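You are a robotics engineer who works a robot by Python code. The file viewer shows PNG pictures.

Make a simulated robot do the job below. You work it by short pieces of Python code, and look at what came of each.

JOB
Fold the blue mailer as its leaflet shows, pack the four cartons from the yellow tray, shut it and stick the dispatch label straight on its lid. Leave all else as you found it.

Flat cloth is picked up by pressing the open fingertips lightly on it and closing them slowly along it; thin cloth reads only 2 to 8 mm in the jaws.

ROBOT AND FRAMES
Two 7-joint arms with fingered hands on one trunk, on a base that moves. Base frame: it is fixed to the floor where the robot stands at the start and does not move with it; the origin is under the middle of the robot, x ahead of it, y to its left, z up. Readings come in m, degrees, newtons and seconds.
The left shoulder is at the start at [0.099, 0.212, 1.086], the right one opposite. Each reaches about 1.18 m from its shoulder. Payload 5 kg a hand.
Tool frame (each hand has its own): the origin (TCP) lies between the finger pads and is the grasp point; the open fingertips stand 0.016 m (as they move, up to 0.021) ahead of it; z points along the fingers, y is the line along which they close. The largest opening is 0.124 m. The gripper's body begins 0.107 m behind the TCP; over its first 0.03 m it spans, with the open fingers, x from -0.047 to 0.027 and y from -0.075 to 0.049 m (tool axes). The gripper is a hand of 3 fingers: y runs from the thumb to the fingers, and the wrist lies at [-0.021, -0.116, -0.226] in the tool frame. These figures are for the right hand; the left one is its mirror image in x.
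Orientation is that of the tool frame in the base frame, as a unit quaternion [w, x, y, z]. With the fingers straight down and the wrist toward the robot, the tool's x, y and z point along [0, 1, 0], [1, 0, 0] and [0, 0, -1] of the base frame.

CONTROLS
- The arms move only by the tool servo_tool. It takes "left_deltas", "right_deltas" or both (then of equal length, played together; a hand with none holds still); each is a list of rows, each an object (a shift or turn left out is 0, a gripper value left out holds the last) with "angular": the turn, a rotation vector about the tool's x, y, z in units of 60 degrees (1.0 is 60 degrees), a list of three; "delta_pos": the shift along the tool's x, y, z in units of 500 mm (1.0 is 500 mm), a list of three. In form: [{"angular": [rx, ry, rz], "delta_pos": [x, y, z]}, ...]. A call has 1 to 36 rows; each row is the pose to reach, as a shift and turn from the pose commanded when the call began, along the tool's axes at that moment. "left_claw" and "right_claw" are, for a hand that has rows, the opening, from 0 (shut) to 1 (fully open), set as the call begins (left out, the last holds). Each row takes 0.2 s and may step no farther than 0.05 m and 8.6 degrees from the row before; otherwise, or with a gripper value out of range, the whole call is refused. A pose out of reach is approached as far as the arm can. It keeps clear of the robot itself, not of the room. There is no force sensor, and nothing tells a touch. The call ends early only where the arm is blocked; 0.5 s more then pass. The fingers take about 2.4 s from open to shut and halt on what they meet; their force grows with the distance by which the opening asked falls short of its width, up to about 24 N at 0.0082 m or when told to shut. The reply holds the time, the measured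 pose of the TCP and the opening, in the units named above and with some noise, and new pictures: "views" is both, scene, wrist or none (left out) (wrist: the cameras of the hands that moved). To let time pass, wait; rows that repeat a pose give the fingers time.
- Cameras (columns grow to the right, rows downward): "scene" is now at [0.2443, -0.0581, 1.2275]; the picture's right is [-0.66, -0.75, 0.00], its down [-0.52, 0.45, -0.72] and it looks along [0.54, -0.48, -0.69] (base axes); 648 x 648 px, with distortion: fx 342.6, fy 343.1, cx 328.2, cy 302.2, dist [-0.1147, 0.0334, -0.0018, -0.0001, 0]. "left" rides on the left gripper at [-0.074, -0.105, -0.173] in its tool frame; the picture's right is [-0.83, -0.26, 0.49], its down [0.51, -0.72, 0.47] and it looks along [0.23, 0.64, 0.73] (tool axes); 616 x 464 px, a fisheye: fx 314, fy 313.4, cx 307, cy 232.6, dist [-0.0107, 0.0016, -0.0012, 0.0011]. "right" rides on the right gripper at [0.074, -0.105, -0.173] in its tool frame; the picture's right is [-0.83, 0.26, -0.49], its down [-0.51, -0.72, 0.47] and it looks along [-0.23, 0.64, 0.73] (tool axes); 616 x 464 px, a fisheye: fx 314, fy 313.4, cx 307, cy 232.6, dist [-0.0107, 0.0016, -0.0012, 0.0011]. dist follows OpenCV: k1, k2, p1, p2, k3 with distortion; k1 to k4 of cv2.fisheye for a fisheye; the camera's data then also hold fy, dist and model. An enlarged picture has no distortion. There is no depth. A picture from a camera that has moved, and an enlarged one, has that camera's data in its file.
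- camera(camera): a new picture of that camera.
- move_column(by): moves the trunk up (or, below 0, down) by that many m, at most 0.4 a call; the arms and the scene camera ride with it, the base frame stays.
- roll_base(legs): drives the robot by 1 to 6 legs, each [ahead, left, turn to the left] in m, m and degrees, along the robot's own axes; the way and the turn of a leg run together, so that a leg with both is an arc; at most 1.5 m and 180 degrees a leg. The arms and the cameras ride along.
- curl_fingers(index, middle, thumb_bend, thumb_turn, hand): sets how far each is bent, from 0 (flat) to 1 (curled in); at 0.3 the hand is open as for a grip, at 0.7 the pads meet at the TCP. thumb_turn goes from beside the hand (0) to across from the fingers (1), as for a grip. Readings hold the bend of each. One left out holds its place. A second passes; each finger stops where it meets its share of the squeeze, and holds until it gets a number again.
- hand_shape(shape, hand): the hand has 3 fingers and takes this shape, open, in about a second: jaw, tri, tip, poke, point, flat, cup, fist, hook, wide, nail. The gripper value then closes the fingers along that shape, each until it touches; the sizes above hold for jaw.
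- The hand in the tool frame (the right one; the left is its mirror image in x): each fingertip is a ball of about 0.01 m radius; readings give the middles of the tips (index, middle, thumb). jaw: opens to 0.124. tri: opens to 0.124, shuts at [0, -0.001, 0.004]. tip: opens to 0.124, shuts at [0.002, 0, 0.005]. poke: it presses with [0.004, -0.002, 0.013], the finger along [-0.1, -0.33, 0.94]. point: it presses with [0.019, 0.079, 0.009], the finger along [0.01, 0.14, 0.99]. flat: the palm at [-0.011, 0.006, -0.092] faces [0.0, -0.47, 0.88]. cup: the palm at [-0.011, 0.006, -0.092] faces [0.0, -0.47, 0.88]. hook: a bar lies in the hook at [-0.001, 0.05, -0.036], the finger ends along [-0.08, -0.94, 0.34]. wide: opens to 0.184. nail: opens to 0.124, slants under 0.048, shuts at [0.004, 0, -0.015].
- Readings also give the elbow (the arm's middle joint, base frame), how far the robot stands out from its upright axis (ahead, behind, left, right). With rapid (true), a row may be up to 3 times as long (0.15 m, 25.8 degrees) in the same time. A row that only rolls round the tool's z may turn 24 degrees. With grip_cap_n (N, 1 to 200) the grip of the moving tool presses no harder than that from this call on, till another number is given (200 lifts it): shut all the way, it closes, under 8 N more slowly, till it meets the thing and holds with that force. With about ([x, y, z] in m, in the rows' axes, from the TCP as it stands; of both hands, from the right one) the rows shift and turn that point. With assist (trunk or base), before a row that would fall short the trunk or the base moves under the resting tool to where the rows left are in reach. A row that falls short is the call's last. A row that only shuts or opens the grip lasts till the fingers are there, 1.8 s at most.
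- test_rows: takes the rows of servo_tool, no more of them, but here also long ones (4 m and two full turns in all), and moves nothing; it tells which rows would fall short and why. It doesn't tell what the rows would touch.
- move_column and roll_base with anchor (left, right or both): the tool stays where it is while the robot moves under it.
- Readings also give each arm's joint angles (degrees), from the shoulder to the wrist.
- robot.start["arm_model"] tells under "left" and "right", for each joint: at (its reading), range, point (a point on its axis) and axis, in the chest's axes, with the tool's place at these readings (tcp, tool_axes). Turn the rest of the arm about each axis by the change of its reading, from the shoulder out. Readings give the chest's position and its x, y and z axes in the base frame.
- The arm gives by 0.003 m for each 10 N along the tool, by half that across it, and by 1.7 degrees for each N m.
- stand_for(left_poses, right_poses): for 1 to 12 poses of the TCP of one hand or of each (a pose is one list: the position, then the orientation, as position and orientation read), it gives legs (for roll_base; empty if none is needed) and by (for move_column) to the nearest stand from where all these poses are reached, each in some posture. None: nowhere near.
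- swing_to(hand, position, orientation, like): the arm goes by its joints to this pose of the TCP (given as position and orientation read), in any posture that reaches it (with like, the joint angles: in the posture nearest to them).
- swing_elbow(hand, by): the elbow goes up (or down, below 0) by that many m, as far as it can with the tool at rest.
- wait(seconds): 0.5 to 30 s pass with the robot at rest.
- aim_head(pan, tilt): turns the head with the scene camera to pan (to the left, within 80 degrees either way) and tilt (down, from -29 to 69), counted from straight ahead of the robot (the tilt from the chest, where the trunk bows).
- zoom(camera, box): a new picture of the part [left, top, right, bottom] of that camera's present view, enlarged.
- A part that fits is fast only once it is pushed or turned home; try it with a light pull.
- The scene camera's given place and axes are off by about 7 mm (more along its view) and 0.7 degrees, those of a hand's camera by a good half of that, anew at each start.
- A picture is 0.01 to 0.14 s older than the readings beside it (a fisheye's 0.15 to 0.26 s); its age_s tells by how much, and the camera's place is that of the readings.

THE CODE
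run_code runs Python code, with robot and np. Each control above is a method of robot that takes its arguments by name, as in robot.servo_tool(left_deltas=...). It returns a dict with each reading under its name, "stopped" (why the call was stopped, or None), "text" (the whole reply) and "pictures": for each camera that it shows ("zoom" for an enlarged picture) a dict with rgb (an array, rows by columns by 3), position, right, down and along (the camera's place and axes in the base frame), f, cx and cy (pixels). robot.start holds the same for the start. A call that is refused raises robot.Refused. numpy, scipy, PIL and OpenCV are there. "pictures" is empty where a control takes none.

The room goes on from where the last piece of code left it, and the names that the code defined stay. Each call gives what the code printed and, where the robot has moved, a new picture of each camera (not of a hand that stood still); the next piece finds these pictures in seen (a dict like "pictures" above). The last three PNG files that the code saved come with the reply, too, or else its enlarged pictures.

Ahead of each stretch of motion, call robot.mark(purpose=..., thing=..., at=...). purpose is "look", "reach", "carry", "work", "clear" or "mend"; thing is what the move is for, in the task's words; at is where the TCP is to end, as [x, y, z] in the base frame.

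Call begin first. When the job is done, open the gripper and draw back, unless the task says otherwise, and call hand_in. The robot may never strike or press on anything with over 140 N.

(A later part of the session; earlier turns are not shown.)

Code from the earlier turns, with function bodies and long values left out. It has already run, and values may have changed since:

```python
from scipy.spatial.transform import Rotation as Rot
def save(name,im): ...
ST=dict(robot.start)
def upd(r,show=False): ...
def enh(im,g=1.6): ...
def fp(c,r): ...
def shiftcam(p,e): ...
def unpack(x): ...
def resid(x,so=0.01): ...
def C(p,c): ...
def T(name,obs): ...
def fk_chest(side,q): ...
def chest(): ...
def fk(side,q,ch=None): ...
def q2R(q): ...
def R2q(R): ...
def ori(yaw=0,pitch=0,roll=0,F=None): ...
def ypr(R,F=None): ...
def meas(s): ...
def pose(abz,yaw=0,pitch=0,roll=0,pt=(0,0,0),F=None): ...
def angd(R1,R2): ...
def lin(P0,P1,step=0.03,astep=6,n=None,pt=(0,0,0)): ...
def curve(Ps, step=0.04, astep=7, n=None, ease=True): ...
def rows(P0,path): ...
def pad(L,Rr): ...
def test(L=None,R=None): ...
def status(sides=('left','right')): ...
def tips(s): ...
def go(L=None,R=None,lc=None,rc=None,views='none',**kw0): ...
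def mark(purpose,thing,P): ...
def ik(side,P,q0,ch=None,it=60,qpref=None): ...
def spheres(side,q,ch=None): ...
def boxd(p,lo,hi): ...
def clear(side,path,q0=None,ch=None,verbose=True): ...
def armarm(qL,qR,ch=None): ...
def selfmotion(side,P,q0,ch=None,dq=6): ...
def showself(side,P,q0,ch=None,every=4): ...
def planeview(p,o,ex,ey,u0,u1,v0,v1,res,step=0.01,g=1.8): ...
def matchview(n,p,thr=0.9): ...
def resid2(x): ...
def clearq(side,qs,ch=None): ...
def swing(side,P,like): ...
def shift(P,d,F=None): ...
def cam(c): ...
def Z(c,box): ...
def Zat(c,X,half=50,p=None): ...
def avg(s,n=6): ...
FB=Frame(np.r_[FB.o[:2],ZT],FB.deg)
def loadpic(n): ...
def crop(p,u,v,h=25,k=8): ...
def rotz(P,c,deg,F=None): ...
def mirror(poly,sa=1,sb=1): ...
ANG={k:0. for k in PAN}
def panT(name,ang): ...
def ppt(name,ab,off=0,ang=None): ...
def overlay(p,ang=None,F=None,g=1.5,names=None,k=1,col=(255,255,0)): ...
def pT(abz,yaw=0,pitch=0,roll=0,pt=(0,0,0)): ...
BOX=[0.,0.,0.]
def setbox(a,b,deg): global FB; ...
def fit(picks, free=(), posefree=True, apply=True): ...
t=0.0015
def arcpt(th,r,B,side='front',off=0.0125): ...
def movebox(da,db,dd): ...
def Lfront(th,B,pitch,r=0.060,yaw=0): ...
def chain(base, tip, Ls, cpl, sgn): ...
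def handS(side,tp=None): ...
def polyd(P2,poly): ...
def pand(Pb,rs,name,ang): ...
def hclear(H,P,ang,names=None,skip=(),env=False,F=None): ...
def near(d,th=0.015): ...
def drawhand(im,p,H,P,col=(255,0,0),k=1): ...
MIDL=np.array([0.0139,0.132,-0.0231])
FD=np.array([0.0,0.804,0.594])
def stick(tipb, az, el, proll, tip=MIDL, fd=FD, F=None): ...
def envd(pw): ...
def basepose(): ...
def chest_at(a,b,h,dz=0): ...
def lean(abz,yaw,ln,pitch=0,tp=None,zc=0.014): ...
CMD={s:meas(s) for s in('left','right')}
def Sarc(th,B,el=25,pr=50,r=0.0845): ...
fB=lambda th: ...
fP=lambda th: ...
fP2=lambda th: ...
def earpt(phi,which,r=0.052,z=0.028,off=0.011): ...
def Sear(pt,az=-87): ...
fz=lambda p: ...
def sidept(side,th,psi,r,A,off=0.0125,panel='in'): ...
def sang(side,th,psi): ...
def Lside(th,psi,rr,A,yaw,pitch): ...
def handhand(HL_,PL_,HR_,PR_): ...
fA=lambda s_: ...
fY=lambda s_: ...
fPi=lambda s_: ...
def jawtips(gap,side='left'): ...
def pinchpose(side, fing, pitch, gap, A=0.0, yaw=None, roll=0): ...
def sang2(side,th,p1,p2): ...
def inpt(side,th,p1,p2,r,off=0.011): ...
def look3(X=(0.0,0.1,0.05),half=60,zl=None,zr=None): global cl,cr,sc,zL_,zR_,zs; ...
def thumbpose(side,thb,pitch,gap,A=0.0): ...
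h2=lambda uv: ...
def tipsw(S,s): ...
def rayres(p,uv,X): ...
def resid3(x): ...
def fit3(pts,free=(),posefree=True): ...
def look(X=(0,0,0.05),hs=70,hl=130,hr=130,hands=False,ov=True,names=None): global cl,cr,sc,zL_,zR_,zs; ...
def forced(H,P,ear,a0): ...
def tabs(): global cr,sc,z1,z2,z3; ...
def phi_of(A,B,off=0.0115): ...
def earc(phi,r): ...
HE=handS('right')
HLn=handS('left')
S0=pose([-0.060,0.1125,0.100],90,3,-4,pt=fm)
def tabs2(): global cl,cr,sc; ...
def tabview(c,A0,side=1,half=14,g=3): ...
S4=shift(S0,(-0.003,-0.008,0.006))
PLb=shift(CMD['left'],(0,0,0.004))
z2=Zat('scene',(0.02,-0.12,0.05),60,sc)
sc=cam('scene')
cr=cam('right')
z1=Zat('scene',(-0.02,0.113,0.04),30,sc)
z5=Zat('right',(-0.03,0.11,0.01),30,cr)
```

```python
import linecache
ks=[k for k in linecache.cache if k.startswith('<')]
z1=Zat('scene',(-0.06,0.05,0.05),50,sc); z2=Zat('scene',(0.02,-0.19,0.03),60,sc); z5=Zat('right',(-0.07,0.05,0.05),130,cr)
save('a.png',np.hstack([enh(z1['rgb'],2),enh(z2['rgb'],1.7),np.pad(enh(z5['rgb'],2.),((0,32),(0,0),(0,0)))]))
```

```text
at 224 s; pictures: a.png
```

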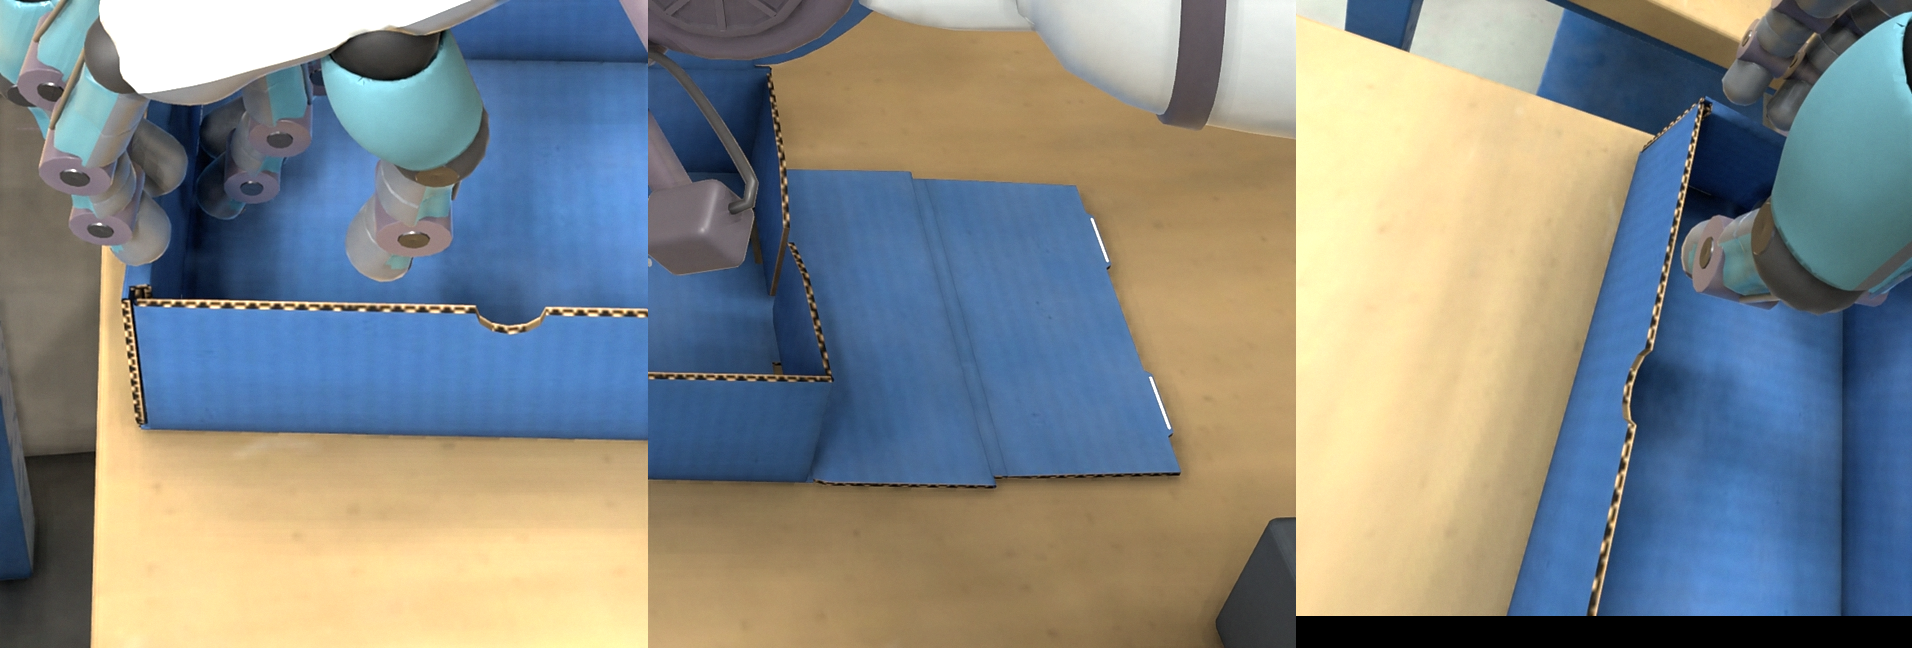

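```python
ANG.update(outL=89,spL=85,inL=95)
picks=[(z1,'front',(-.1525,.118),0,(137,303)),(z2,'front',(-.1525,-.118),0,(829-648,378)),(z5,'front',(-.1525,.118),0,(1703-1296,110)),(z2,'base',(-.026,-.1147),t,(777-648,363)),
(z2,'back',(.1525,-.118),0,(770-648,69)),(z2,'outR',(-.08,-.1945),0,(996-648,486)),(z2,'outR',(.08,-.1945),t,(911-648,172)),(z2,'inR',(-.0735,-.2715),0,(1180-648,473)),(z2,'inR',(.0735,-.2715),t,(1076-648,186))]
BOX[2]=-5
s=fit(picks,free=('front','back'))
status()
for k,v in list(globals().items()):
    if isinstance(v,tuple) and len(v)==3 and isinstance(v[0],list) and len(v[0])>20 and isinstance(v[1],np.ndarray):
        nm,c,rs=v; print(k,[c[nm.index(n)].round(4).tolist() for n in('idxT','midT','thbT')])
print(MIDL,FD)
```

```text
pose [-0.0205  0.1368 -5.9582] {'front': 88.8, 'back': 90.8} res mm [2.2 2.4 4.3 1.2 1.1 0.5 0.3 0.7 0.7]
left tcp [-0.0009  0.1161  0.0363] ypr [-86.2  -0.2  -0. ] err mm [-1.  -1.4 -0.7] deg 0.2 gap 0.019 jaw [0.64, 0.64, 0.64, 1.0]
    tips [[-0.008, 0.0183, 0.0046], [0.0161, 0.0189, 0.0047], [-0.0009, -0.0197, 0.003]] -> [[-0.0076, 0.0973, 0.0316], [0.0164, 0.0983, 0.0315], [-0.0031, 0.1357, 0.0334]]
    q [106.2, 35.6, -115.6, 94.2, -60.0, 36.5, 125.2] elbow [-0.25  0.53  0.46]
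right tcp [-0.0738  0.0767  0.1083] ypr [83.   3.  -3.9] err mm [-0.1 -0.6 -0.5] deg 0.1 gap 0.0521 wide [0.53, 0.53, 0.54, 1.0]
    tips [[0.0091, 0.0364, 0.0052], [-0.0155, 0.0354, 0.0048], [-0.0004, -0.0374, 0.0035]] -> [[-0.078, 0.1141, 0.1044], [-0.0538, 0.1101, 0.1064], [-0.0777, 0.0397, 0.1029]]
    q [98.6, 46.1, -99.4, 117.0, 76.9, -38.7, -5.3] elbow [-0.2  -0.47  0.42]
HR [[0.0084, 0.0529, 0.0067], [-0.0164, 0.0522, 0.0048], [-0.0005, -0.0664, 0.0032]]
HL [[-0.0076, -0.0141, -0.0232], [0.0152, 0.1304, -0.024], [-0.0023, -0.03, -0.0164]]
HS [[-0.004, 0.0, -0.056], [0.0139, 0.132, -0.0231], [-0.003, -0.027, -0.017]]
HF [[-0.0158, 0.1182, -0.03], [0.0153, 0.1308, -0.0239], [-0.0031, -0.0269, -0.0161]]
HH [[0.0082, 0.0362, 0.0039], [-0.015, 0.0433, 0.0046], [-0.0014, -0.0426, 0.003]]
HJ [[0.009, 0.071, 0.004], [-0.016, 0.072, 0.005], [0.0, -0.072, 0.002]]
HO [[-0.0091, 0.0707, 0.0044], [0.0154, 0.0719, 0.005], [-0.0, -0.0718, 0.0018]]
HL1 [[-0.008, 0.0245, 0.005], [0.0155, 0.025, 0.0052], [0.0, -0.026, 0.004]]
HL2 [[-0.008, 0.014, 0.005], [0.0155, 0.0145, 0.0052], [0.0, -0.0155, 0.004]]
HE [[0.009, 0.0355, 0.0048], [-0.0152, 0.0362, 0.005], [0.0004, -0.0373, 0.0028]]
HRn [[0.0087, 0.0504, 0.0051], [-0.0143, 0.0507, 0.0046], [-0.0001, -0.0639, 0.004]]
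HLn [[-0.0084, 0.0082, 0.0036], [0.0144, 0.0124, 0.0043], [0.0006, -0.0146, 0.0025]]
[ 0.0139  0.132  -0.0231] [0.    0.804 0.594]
at 224 s; pictures: none, as the robot has not moved
```

```python
class GF:
    def __init__(s,o,R): s.o=np.array(o,float); s.R=R
    def w(s,p): return np.array(p,float)@s.R.T+s.o
    def l(s,p): return (np.array(p,float)-s.o)@s.R
def tilted(deg,F=None,piv=(0,0.122,0)):
    F=F or FB; R=F.R@Rot.from_euler('x',-deg,degrees=True).as_matrix(); return GF(F.w(piv)-R@np.array(piv,float),R)
FTL=tilted(8); print(FB.l(FTL.w((0,-0.2715,0))))
tpK=np.array([[0.009,0.080,-0.001],[-0.016,0.081,-0.001],[0,-0.008,0.002]]); HK=handS('right',tpK); thK=tpK[2]
def Rside(th,psi,r,A,yaw,pitch,F=None,off=0.0125): return pose(sidept('R',th,psi,r,A,off),yaw,pitch,0,pt=thK,F=F)
for yaw in(90,80,72):
  for pit in(30,35,40):
    P=Rside(0,0,0.056,-0.01,yaw,pit,FTL,off=0.016); P0=Rside(0,0,0.092,-0.01,yaw,pit,FTL,off=0.018)
    print(yaw,pit,near(hclear(HK,P,sang('R',0,0),F=FTL,env=True),0.03))
    clear('right',lin(CMD['right'],P0)+[P])
```

```text
[-0.     -0.2677  0.0548]
90 30 {'outR': (0.0196, 'idxT'), 'spR': (0.0221, 'idxT'), 'inR': (-0.0089, 'thb2'), 'table': (0.0273, 'thbT'), 'leaflet': (-0.0026, 'wrist')}
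right ikerr 0.0000 qend [ 77.  69. -83.  90. 146. -56. -97.] {'leaflet': (np.float64(-0.027), 'arm0.00', 12)}
90 35 {'outR': (0.0259, 'idxT'), 'spR': (0.0269, 'idxT'), 'inR': (-0.007, 'thb2'), 'table': (0.0273, 'thbT'), 'leaflet': (-0.0182, 'wrist')}
right ikerr 0.0000 qend [  73.   69.  -80.   87.  151.  -58. -102.] {'printer': (np.float64(0.076), 'cam', 13), 'leaflet': (np.float64(-0.036), 'arm0.00', 12)}
90 40 {'inR': (-0.0051, 'thb2'), 'table': (0.0273, 'thbT'), 'leaflet': (-0.0329, 'wrist')}
right ikerr 0.0000 qend [  70.   68.  -78.   85.  156.  -61. -106.] {'printer': (np.float64(0.069), 'cam', 13), 'leaflet': (np.float64(-0.044), 'arm0.00', 12)}
80 30 {'outR': (0.0196, 'idxT'), 'spR': (0.0216, 'midT'), 'inR': (-0.0091, 'thb2'), 'table': (0.0273, 'thbT'), 'leaflet': (0.0212, 'wrist')}
right ikerr 0.0000 qend [ 74.  73. -83.  95. 147. -44. -94.] {'printer': (np.float64(0.073), 'cam', 13), 'leaflet': (np.float64(0.004), 'arm0.00', 12)}
80 35 {'outR': (0.0259, 'idxT'), 'spR': (0.0269, 'midT'), 'inR': (-0.0071, 'thb2'), 'table': (0.0273, 'thbT'), 'leaflet': (0.0088, 'wrist')}
right ikerr 0.0000 qend [  70.   73.  -79.   93.  153.  -46. -101.] {'printer': (np.float64(0.062), 'cam', 13), 'leaflet': (np.float64(-0.003), 'arm0.00', 12)}
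80 40 {'inR': (-0.0052, 'thb2'), 'table': (0.0273, 'thbT'), 'leaflet': (-0.0027, 'wrist')}
right ikerr 0.0000 qend [  65.   72.  -75.   91.  160.  -49. -107.] {'printer': (np.float64(0.052), 'cam', 13), 'leaflet': (np.float64(-0.009), 'arm0.00', 12)}
72 30 {'outR': (0.0196, 'idxT'), 'spR': (0.0205, 'midT'), 'inR': (-0.0094, 'thb2'), 'table': (0.0273, 'thbT')}
right ikerr 0.0000 qend [ 73.  75. -83. 100. 147. -34. -91.] {'printer': (np.float64(0.069), 'cam', 13), 'leaflet': (np.float64(0.03), 'arm0.00', 12)}
72 35 {'outR': (0.0259, 'idxT'), 'spR': (0.0265, 'midT'), 'inR': (-0.0075, 'thb2'), 'table': (0.0273, 'thbT')}
right ikerr 0.0000 qend [  67.   75.  -78.   98.  156.  -36. -101.] {'printer': (np.float64(0.055), 'cam', 13), 'leaflet': (np.float64(0.023), 'arm0.00', 12)}
72 40 {'inR': (-0.0056, 'thb2'), 'table': (0.0273, 'thbT'), 'leaflet': (0.0249, 'wrist')}
right ikerr 0.0001 qend [  60.   75.  -71.   96.  162.  -39. -108.] {'printer': (np.float64(0.041), 'cam', 13), 'leaflet': (np.float64(0.018), 'arm0.00', 12)}
at 224 s; pictures: none, as the robot has not moved
```

```python
W0=Rside(0,0,0.094,-0.02,66,35,FTL,off=0.026); W1=Rside(0,0,0.054,-0.015,68,35,FTL,off=0.026)
Wa=pose([-0.07,0.0,0.135],80,8,0,pt=thK); Wb=pose([-0.05,-0.17,0.15],72,18,0,pt=thK); Wc=pose([-0.03,-0.285,0.10],67,25,0,pt=thK)
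pathA=curve([CMD['right'],Wa,Wb,Wc,W0],step=0.04)+lin(W0,W1,n=3)
qs=np.array(clear('right',pathA)); print(len(pathA),qs[-1].round(0),np.abs(qs[:,4]).max())
PLp=pose([-0.001,0.1172,0.058],-90,0,0); 
def Ltilt(deg,frac=0.75,dz=-0.004):
    F=tilted(deg); return (F.w([-0.001,0.1172,0.058])+[0,0,dz],ori(-90,deg*frac,0))
HLp=handS('left',jawtips(0.004,'left'))
for P in pathA: print(FB.l(P[0]).round(3),near(hclear(HK,P,sang('R',0,0),F=FTL,env=True),0.02),handhand(HLp,Ltilt(8),HK,P))
key=[(17,5,0.054,-0.015,68,27),(35,10,0.053,-0.012,71,26),(55,15,0.051,-0.009,76,24),(75,21,0.049,-0.006,82,21),(90,28,0.047,-0.004,86,18),(90,50,0.044,-0.002,88,14),(90,72,0.041,0,90,9),(90,92,0.038,0,90,4)]
KP=[Rside(*k) for k in key]
for k,P in zip(key,KP): print(k,FB.l(P[0]+P[1]@thK).round(3),near(hclear(HK,P,sang('R',k[0],k[1]),env=True,skip=('thbT',)),0.02),handhand(HLp,Ltilt(0),HK,P))
print(FB.l(W1[0]+W1[1]@thK).round(3))
pathB=curve([W1]+KP,step=0.02); qs2=np.array(clear('right',pathB,q0=qs[-1])); print(len(pathB),qs2[[0,len(qs2)//2,-1]].round(0))
```

```text
right ikerr 0.0002 qend [  68.   76.  -81.  100.  160.  -30. -104.] {'printer': (np.float64(0.043), 'cam', 15), 'leaflet': (np.float64(0.043), 'arm0.00', 14)}
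16 [  68.   76.  -81.  100.  160.  -30. -104.] 164.0
[-0.072  0.054  0.121] {} (0.009, 'palm', 'mid1')
[-0.07   0.026  0.133] {} (0.003, 'palm', 'mid2')
[-0.067 -0.006  0.14 ] {} (0.017, 'idx0', 'midT')
[-0.064 -0.041  0.146] {} (0.049, 'idx0', 'midT')
[-0.059 -0.079  0.15 ] {} (0.088, 'idx0', 'midT')
[-0.054 -0.118  0.153] {} (0.125, 'idx0', 'idxT')
[-0.049 -0.156  0.154] {} (0.164, 'idx0', 'idxT')
[-0.043 -0.196  0.15 ] {} (0.2, 'mid1', 'idxT')
[-0.036 -0.238  0.137] {} (0.236, 'mid1', 'idxT')
[-0.03  -0.269  0.118] {} (0.263, 'mid1', 'idxT')
[-0.026 -0.282  0.098] {} (0.274, 'mid1', 'idxT')
[-0.022 -0.287  0.069] {'inR': (0.0116, 'thbT')} (0.277, 'mid1', 'idxT')
[-0.018 -0.288  0.039] {'inR': (0.0159, 'idxT')} (0.279, 'mid1', 'idxT')
[-0.016 -0.275  0.037] {'spR': (0.0187, 'idxT'), 'inR': (0.0136, 'thb2')} (0.266, 'mid1', 'idxT')
[-0.015 -0.262  0.035] {'outR': (0.0164, 'idxT'), 'spR': (0.0159, 'idxT'), 'inR': (0.0058, 'thb2'), 'table': (0.019, 'thbT')} (0.253, 'mid1', 'idxT')
[-0.013 -0.248  0.034] {'outR': (0.0159, 'idxT'), 'spR': (0.0165, 'midT'), 'inR': (-0.0019, 'thb2'), 'table': (0.0171, 'thbT')} (0.239, 'mid1', 'idxT')
(17, 5, 0.054, -0.015, 68, 27) [-0.015 -0.252  0.034] {'inR': (-0.0067, 'thb2')} (0.224, 'mid1', 'idxT')
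(35, 10, 0.053, -0.012, 71, 26) [-0.012 -0.232  0.076] {'inR': (0.0004, 'thb2')} (0.203, 'mid1', 'idxT')
(55, 15, 0.051, -0.009, 76, 24) [-0.009 -0.195  0.111] {'inR': (0.0047, 'thb2')} (0.171, 'mid1', 'idxT')
(75, 21, 0.049, -0.006, 82, 21) [-0.006 -0.147  0.129] {'inR': (0.0082, 'thb2')} (0.127, 'mid0', 'idxT')
(90, 28, 0.047, -0.004, 86, 18) [-0.004 -0.108  0.129] {'inR': (0.01, 'thb2')} (0.086, 'mid0', 'midT')
(90, 50, 0.044, -0.002, 88, 14) [-0.002 -0.092  0.119] {'inR': (0.0106, 'thb2')} (0.064, 'mid0', 'midT')
(90, 72, 0.041, 0, 90, 9) [ 0.    -0.082  0.105] {'inR': (0.0102, 'thb2')} (0.046, 'mid0', 'midT')
(90, 92, 0.038, 0, 90, 4) [ 0.    -0.078  0.091] {'inR': (0.009, 'thb2')} (0.035, 'mid0', 'mid2')
[-0.015 -0.254  0.028]
right ikerr 0.0000 qend [ 98.  56. -99. 103. 114. -45. -53.] {'printer': (np.float64(0.058), 'cam', 0), 'leaflet': (np.float64(0.042), 'arm0.00', 0)}
15 [[ 70.  76. -83. 100. 158. -32. -98.]
 [ 86.  71. -87. 105. 138. -39. -75.]
 [ 98.  56. -99. 103. 114. -45. -53.]]
at 224 s; pictures: none, as the robot has not moved
```

```python
W0=Rside(0,0,0.096,-0.02,66,32,FTL,off=0.024)
Wa=pose([-0.075,-0.0,0.13],80,8,0,pt=thK); Wb=pose([-0.055,-0.13,0.15],74,15,0,pt=thK); Wc=pose([-0.03,-0.283,0.105],67,22,0,pt=thK)
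p1=curve([CMD['right'],Wa,Wb],step=0.04); p2=curve([Wb,Wc,W0],step=0.035)
qs=np.array(clear('right',p1+p2)); print(len(p1),len(p2),np.abs(qs[:,4]).max())
print([handhand(HLn,PLp,HE,P)[0] for P in p1])
pl1=[CMD['left']]*1+lin(CMD['left'],PLp,n=len(p1)-1)
pl2=[PLp]*2+[Ltilt(d,dz=-0.004*min(1,d/1.0+0.5)) for d in (0,1.5,3.5,5.5,7.2,8)]
clear('left',pl1+pl2)
mark('reach','right side flap of the mailer',W0)
r=go(L=pl1,R=p1)
r=upd(robot.curl_fingers(hand='right',index=0.25,middle=0.25,thumb_bend=0.7,thumb_turn=1.0))
r=go(L=pl2,R=p2,lc=0.0,grip_cap_n=20)
status()
ANG.update(outR=0,spR=0,inR=0)
sc=cam('scene'); cl=cam('left'); cr=cam('right')
z1=Zat('scene',(0,-0.07,0.07),115,sc); z5=Zat('right',(0,-0.26,0.04),130,cr)
save('a.png',np.hstack([overlay(z1,F=FTL,g=1.6),np.pad(overlay(z5,F=FTL,g=1.8),((0,32),(0,0),(0,0)))]))
```

```text
right ikerr 0.0000 qend [  73.   80.  -87.  101.  159.  -31. -102.] {'printer': (np.float64(0.061), 'heel', 13), 'leaflet': (np.float64(0.052), 'arm0.00', 13)}
6 8 159.44271959257816
[0.014, 0.019, 0.043, 0.078, 0.113, 0.143]
left ikerr 0.0002 qend [ 102.   39. -109.   93.  -53.   41.  114.] {}
left tcp [-0.0007  0.1243  0.0543] ypr [-90.1   5.6   0.4] err mm [ 0.3 -1.   0.2] deg 0.6 gap 0.0052 jaw [0.68, 0.68, 0.69, 1.0]
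    tips [[-0.0074, 0.013, 0.0049], [0.0146, 0.0137, 0.0051], [-0.0001, -0.0117, 0.003]] -> [[-0.0081, 0.1109, 0.0506], [0.0139, 0.1102, 0.0507], [-0.0007, 0.1357, 0.0502]]
    q [102.9, 39.3, -109.1, 93.7, -53.9, 40.9, 114.3] elbow [-0.27  0.55  0.44]
right tcp [-0.0177 -0.2887  0.0409] ypr [67.6 24.7 -3.3] err mm [-0.   0.9 -0.2] deg 0.2 gap 0.0733 fingers [0.25, 0.25, 0.73, 1.0]
    tips [[0.0092, 0.0796, 0.0001], [-0.0161, 0.0822, 0.0037], [0.0007, -0.0081, 0.0027]] -> [[0.0015, -0.2181, 0.0736], [0.0263, -0.2248, 0.0727], [-0.0205, -0.2942, 0.035]]
    q [73.3, 79.9, -86.1, 100.7, 158.5, -30.9, -101.1] elbow [-0.44 -0.64  0.41]
at 230 s; pictures: scene, right, left, a.png
```

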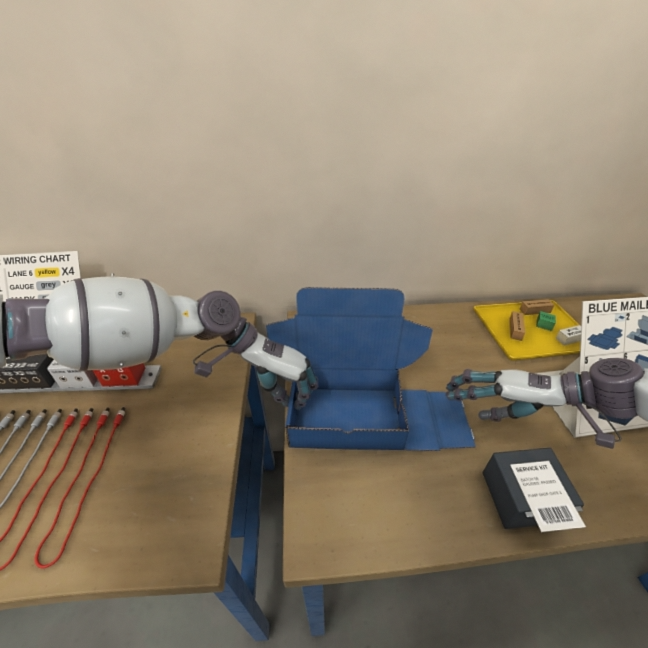

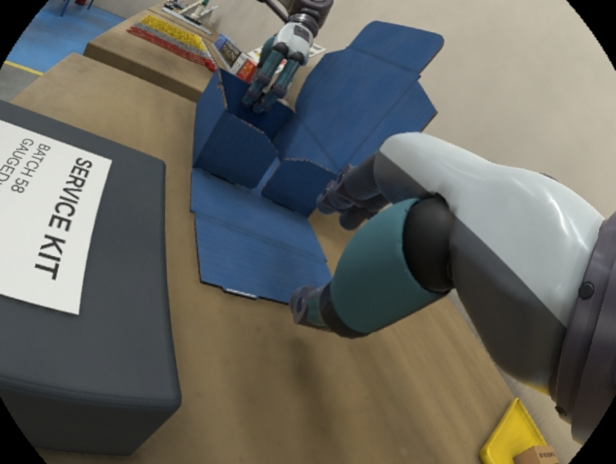

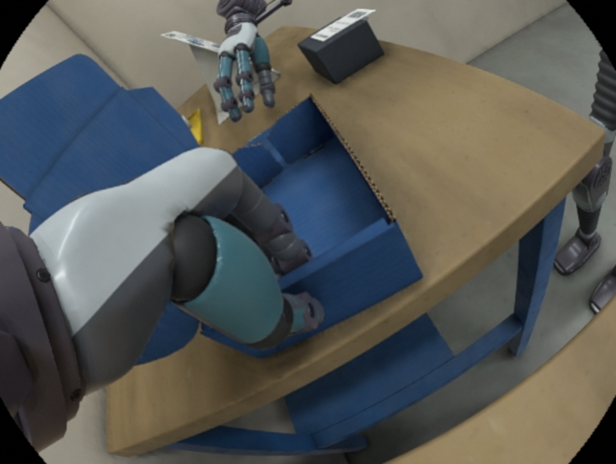

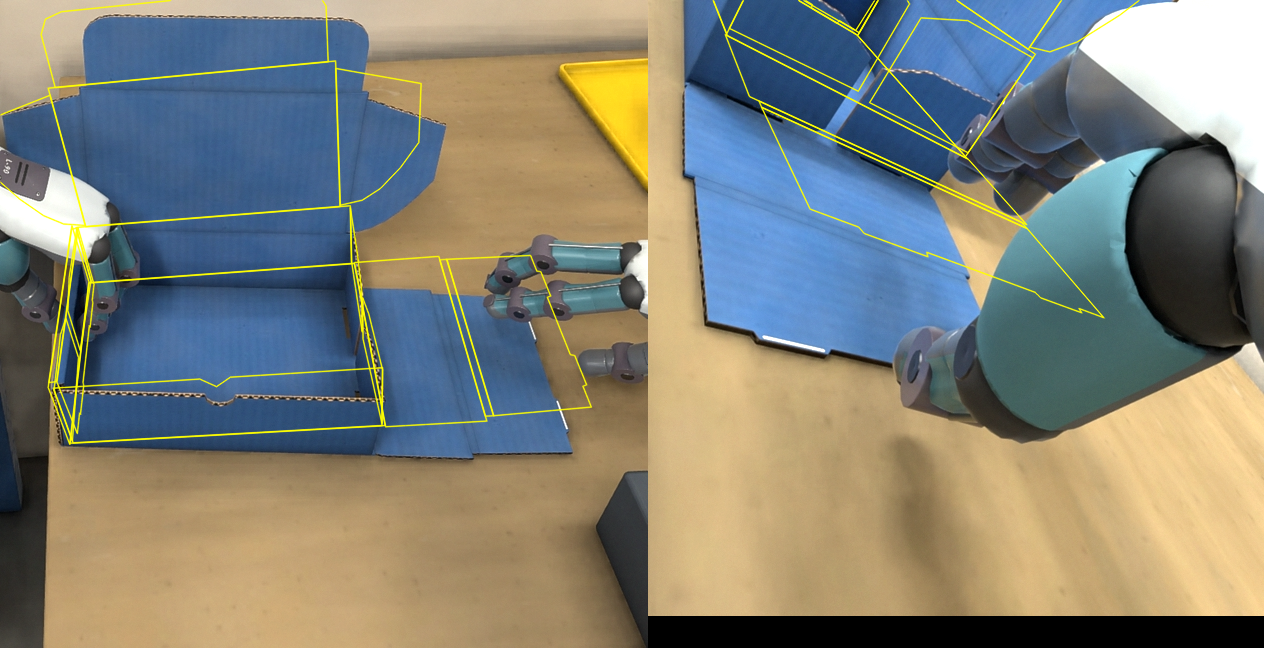

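```python
z1=Zat('scene',(-0.06,0.05,0.05),50,sc); z2=Zat('scene',(0.0,-0.18,0.03),62,sc); z5=Zat('right',(-0.03,-0.17,0.02),110,cr)
save('a.png',np.hstack([enh(z1['rgb'],2),enh(z2['rgb'],1.7),np.pad(enh(z5['rgb'],2.),((0,32),(0,0),(0,0)))]))
```

```text
at 230 s; pictures: a.png
```

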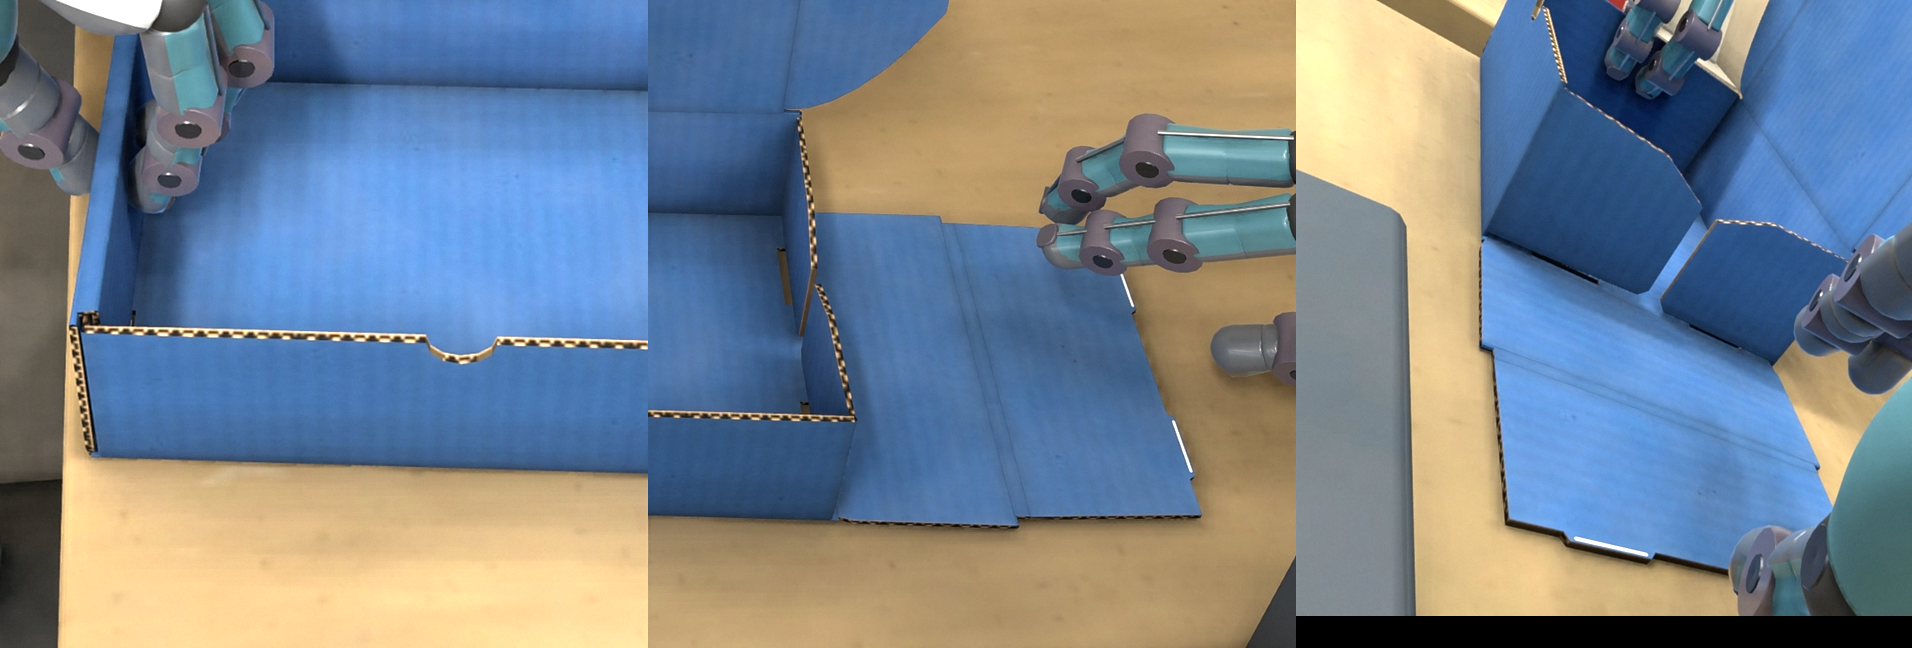

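```python
picks=[(z1,'front',(-.1525,.118),0,(85,330)),(z2,'front',(-.1525,-.118),0,(853-648,418)),(z5,'front',(-.1525,-.118),0,(1566-1296,88)),(z2,'base',(-.026,-.1147),t,(805-648,402)),(z2,'base',(.058,-.1147),t,(782-648,248)),
(z2,'back',(.1525,-.118),0,(800-648,112)),(z2,'outR',(-.08,-.1945),0,(1018-648,526)),(z2,'outR',(.08,-.1945),t,(940-648,217)),(z2,'inR',(-.0735,-.2715),0,(1200-648,517)),(z5,'inR',(-.0735,-.2715),t,(1506-1296,520)),(z5,'outR',(.08,-.1945),t,(1818-1296,466))]
s=fit(picks,free=('front','back'))
status(['left'])
L0=CMD['left']; Lm=meas('left')
def Ltilt(deg,frac=0.9,dz=-0.005):
    F=tilted(deg); Rr=FB.R@Rot.from_euler('x',-deg*frac,degrees=True).as_matrix()@FB.R.T
    return (F.w(FB.l(L0[0]))+[0,0,dz],Rr@L0[1])
pl=[Ltilt(0,dz=-0.003),Ltilt(0.3)]+[Ltilt(d) for d in (1.5,3.3,5.2,7,8.3,9)]
clear('left',pl)
mark('work','mailer: tilt it to lift the right flap off the table',pl[-1])
r=go(L=pl)
status(['left'])
FTL=tilted(9)
sc=cam('scene'); cl=cam('left'); cr=cam('right')
z1=Zat('scene',(0,-0.07,0.07),115,sc); z5=Zat('right',(0,-0.24,0.04),130,cr)
save('a.png',np.hstack([overlay(z1,F=FTL,g=1.6),np.pad(overlay(z5,F=FTL,g=1.8),((0,32),(0,0),(0,0)))]))
```

```text
pose [-0.0222  0.1419 -6.4595] {'front': 88.4, 'back': 89.1} res mm [1.3 2.1 2.6 0.8 0.8 0.6 0.4 1.  0.5 2.1 1.5]
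left tcp [0.0006 0.1193 0.0543] ypr [-89.6   5.6   0.4] err mm [ 0.3 -1.   0.2] deg 0.6 gap 0.0052 jaw [0.68, 0.68, 0.69, 1.0]
    tips [[-0.0074, 0.013, 0.0049], [0.0146, 0.0137, 0.0051], [-0.0001, -0.0117, 0.003]] -> [[-0.0067, 0.1059, 0.0506], [0.0153, 0.1053, 0.0507], [0.0004, 0.1307, 0.0502]]
    q [102.9, 39.3, -109.1, 93.7, -53.9, 40.9, 114.3] elbow [-0.27  0.54  0.44]
left ikerr 0.0001 qend [  96.   43. -102.   91.  -46.   43.  103.] {}
left tcp [0.0002 0.1273 0.0539] ypr [-89.7  14.2   0.3] err mm [ 0.  -1.5  5.2] deg 0.4 gap 0.0061 jaw [0.68, 0.68, 0.69, 1.0]
    tips [[-0.0074, 0.013, 0.0049], [0.0163, 0.0139, 0.004], [-0.0001, -0.0117, 0.003]] -> [[-0.0071, 0.1135, 0.0523], [0.0166, 0.113, 0.0535], [0.0001, 0.138, 0.0481]]
    q [96.0, 42.5, -101.9, 91.4, -46.2, 43.0, 103.6] elbow [-0.3   0.56  0.4 ]
at 232 s; pictures: scene, left, a.png
```

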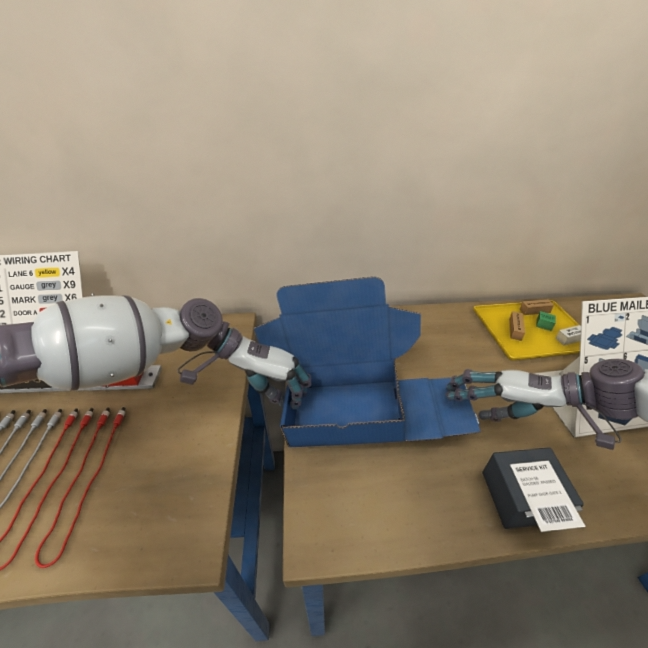

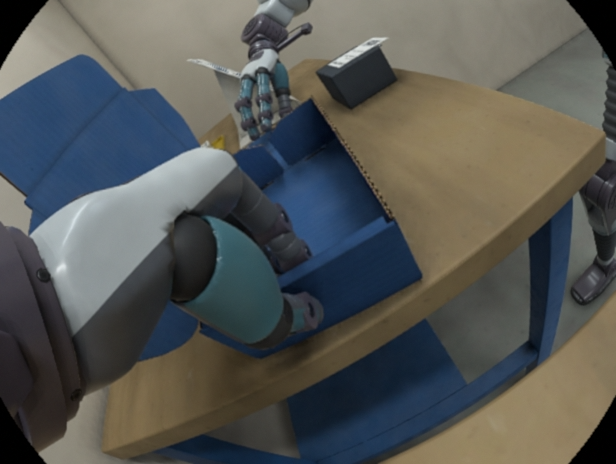

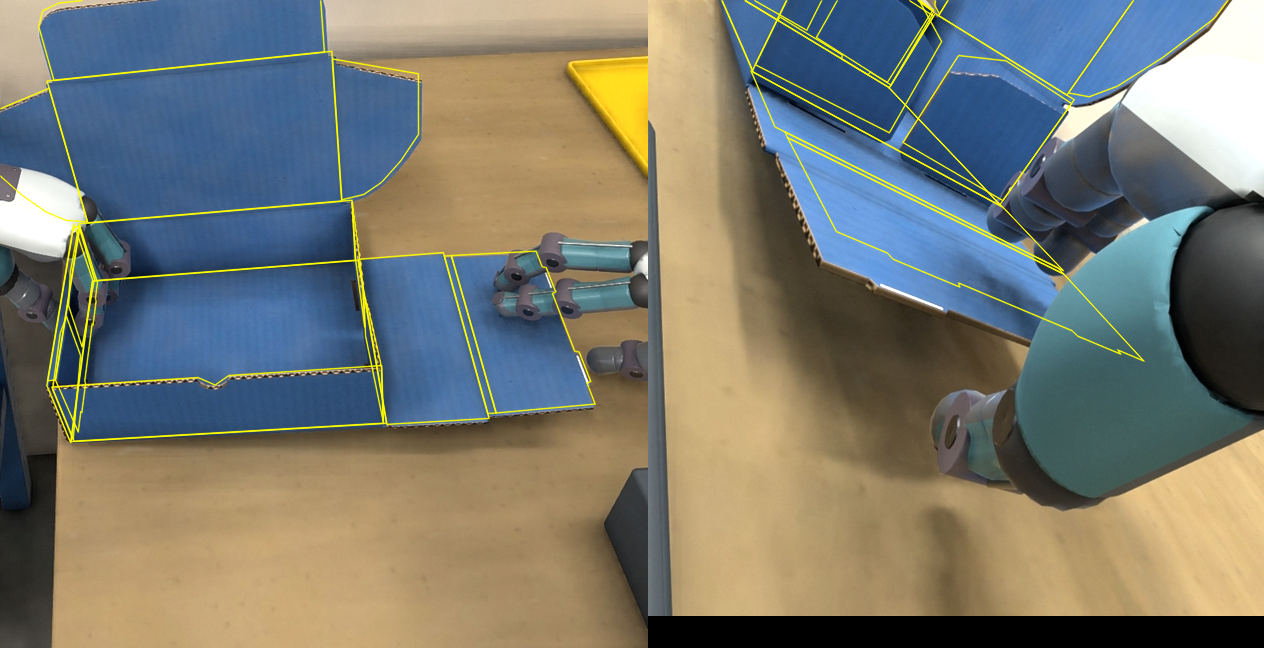

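```python
tpK=np.array(ST['right_fingertips']); tpK[2]=[0.0003,-0.008,0.0025]; HK=handS('right',tpK); thK=tpK[2]
W0b=pose([-0.018,-0.280,0.025],67,26,0,pt=thK); W1=pose([-0.015,-0.252,0.024],68,27,0,pt=thK)
key=[(17,5,0.054,-0.015,68,27),(35,10,0.053,-0.012,71,26),(55,15,0.051,-0.009,76,24),(75,21,0.049,-0.006,82,21),(90,28,0.047,-0.004,86,18),(90,50,0.044,-0.002,88,14),(90,72,0.041,0,90,9),(90,92,0.038,0,90,4)]
KP=[Rside(*k) for k in key]
p1=curve([CMD['right'],W0b,W1],step=0.015); p2=lin(W1,KP[0],n=4)
qs=np.array(clear('right',p1+p2)); print(len(p1),np.abs(qs[:,4]).max())
pl=[CMD['left']]*len(p1)+[Ltilt(d) for d in (7,4.3,1.8,0)]
mark('work','right side flap of the mailer: lift it',KP[0])
r=go(L=pl,R=p1+p2)
status()
ANG.update(outR=21,spR=3,inR=3)
look((0,-0.12,0.05),85,130,150)
```

```text
right ikerr 0.0001 qend [  73.   77.  -86.  101.  160.  -30. -100.] {'printer': (np.float64(0.045), 'cam', 3), 'leaflet': (np.float64(0.042), 'arm0.00', 1)}
4 160.8426066996466
left tcp [0.0012 0.1199 0.0555] ypr [-89.4   6.    0.5] err mm [ 1.  -0.5  6.4] deg 0.5 gap 0.0047 jaw [0.69, 0.69, 0.69, 1.0]
    tips [[-0.0095, 0.0125, 0.0054], [0.0157, 0.0132, 0.004], [0.0002, -0.0128, 0.0033]] -> [[-0.0081, 0.1068, 0.0514], [0.0171, 0.1065, 0.053], [0.0013, 0.1323, 0.0509]]
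    q [102.0, 39.2, -108.8, 93.1, -53.6, 40.7, 114.0] elbow [-0.27  0.55  0.43]
right tcp [-0.0103 -0.2442  0.0404] ypr [68.1 26.9 -0. ] err mm [2.2 2.  0.8] deg 0.2 gap 0.0761 fingers [0.25, 0.25, 0.68, 1.0]
    tips [[0.0092, 0.0796, 0.0001], [-0.0161, 0.0822, 0.0037], [0.0002, -0.0099, 0.0007]] -> [[0.0077, -0.1748, 0.0763], [0.0326, -0.1806, 0.0743], [-0.0136, -0.252, 0.0353]]
    q [55.5, 75.1, -65.3, 100.9, 148.5, -32.0, -91.0] elbow [-0.42 -0.64  0.37]
at 235 s; pictures: scene, right, left, a.png
```

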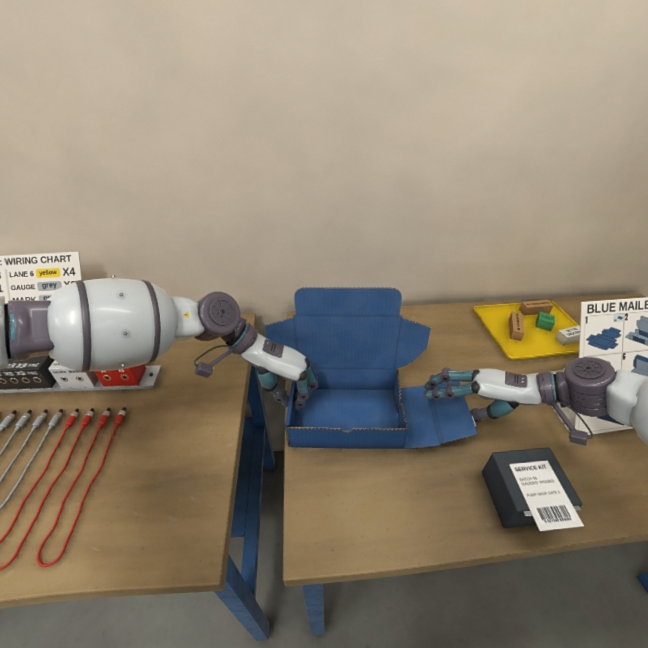

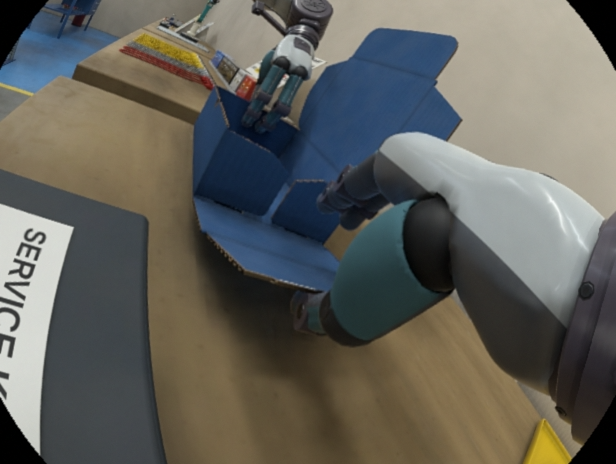

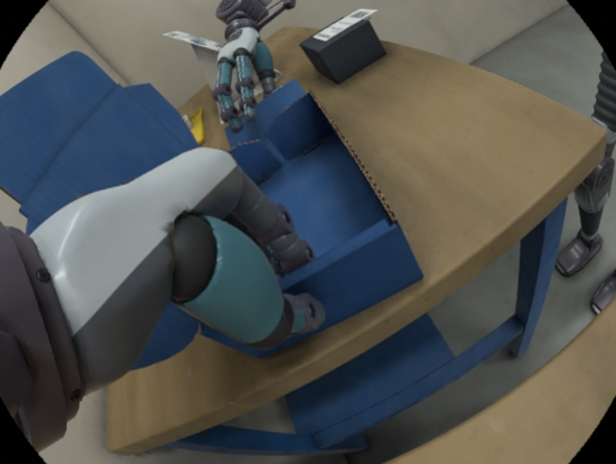

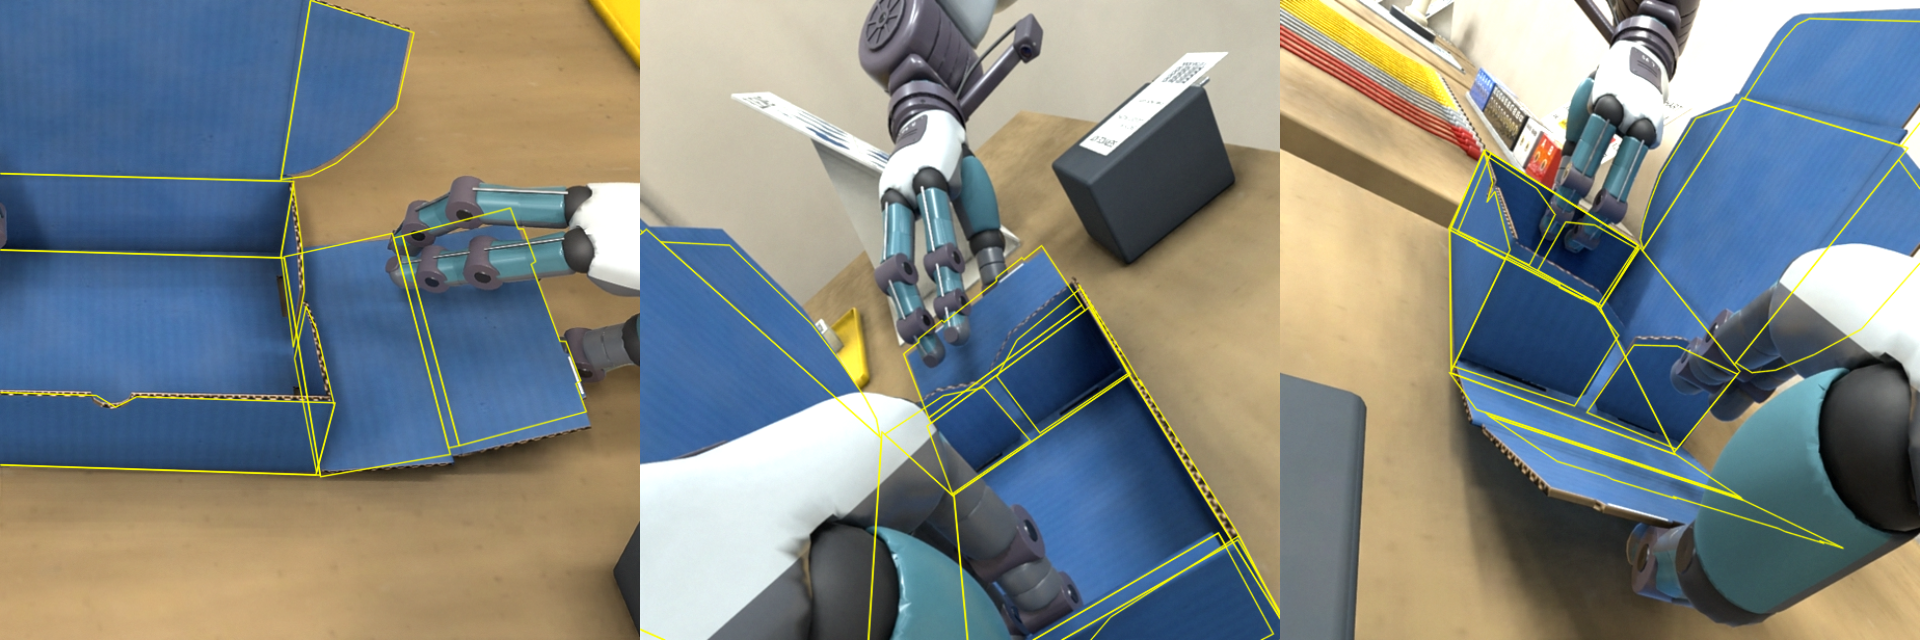

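```python
p3=curve(KP[:6],step=0.022)
qs=np.array(clear('right',p3)); print(len(p3),qs[-1].round(0))
mark('work','right side wall of the mailer: fold it up',KP[5])
r=go(R=p3)
status()
ANG.update(outR=90,spR=25,inR=25)
look((0,-0.07,0.07),75,130,170)
```

```text
right ikerr 0.0000 qend [ 81.  60. -76. 104. 116. -48. -56.] {'printer': (np.float64(0.07), 'cam', 0), 'leaflet': (np.float64(0.053), 'arm0.00', 0)}
11 [ 81.  60. -76. 104. 116. -48. -56.]
left tcp [0.0012 0.1185 0.0531] ypr [-89.4   6.    0.5] err mm [ 1.  -1.8  4. ] deg 0.5 gap 0.0044 jaw [0.69, 0.69, 0.69, 1.0]
    tips [[-0.0089, 0.0105, 0.0054], [0.0146, 0.0117, 0.0045], [-0.0002, -0.0121, 0.0041]] -> [[-0.0075, 0.1074, 0.0487], [0.016, 0.1066, 0.05], [0.001, 0.1301, 0.0478]]
    q [102.2, 39.1, -108.9, 93.2, -53.7, 40.7, 114.1] elbow [-0.27  0.54  0.43]
right tcp [ 0.0005 -0.0851  0.1249] ypr [88.3 13.8  0.2] err mm [1.9 0.1 1.7] deg 0.4 gap 0.0662 fingers [0.25, 0.25, 0.72, 1.0]
    tips [[0.0092, 0.0796, 0.0001], [-0.0161, 0.0822, 0.0037], [0.0023, 0.0003, -0.0025]] -> [[-0.0064, -0.0076, 0.1439], [0.0189, -0.0049, 0.1409], [-0.0018, -0.0853, 0.1274]]
    q [80.3, 59.8, -75.2, 103.7, 115.5, -49.0, -56.1] elbow [-0.29 -0.56  0.36]
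at 238 s; pictures: scene, right, a.png
```

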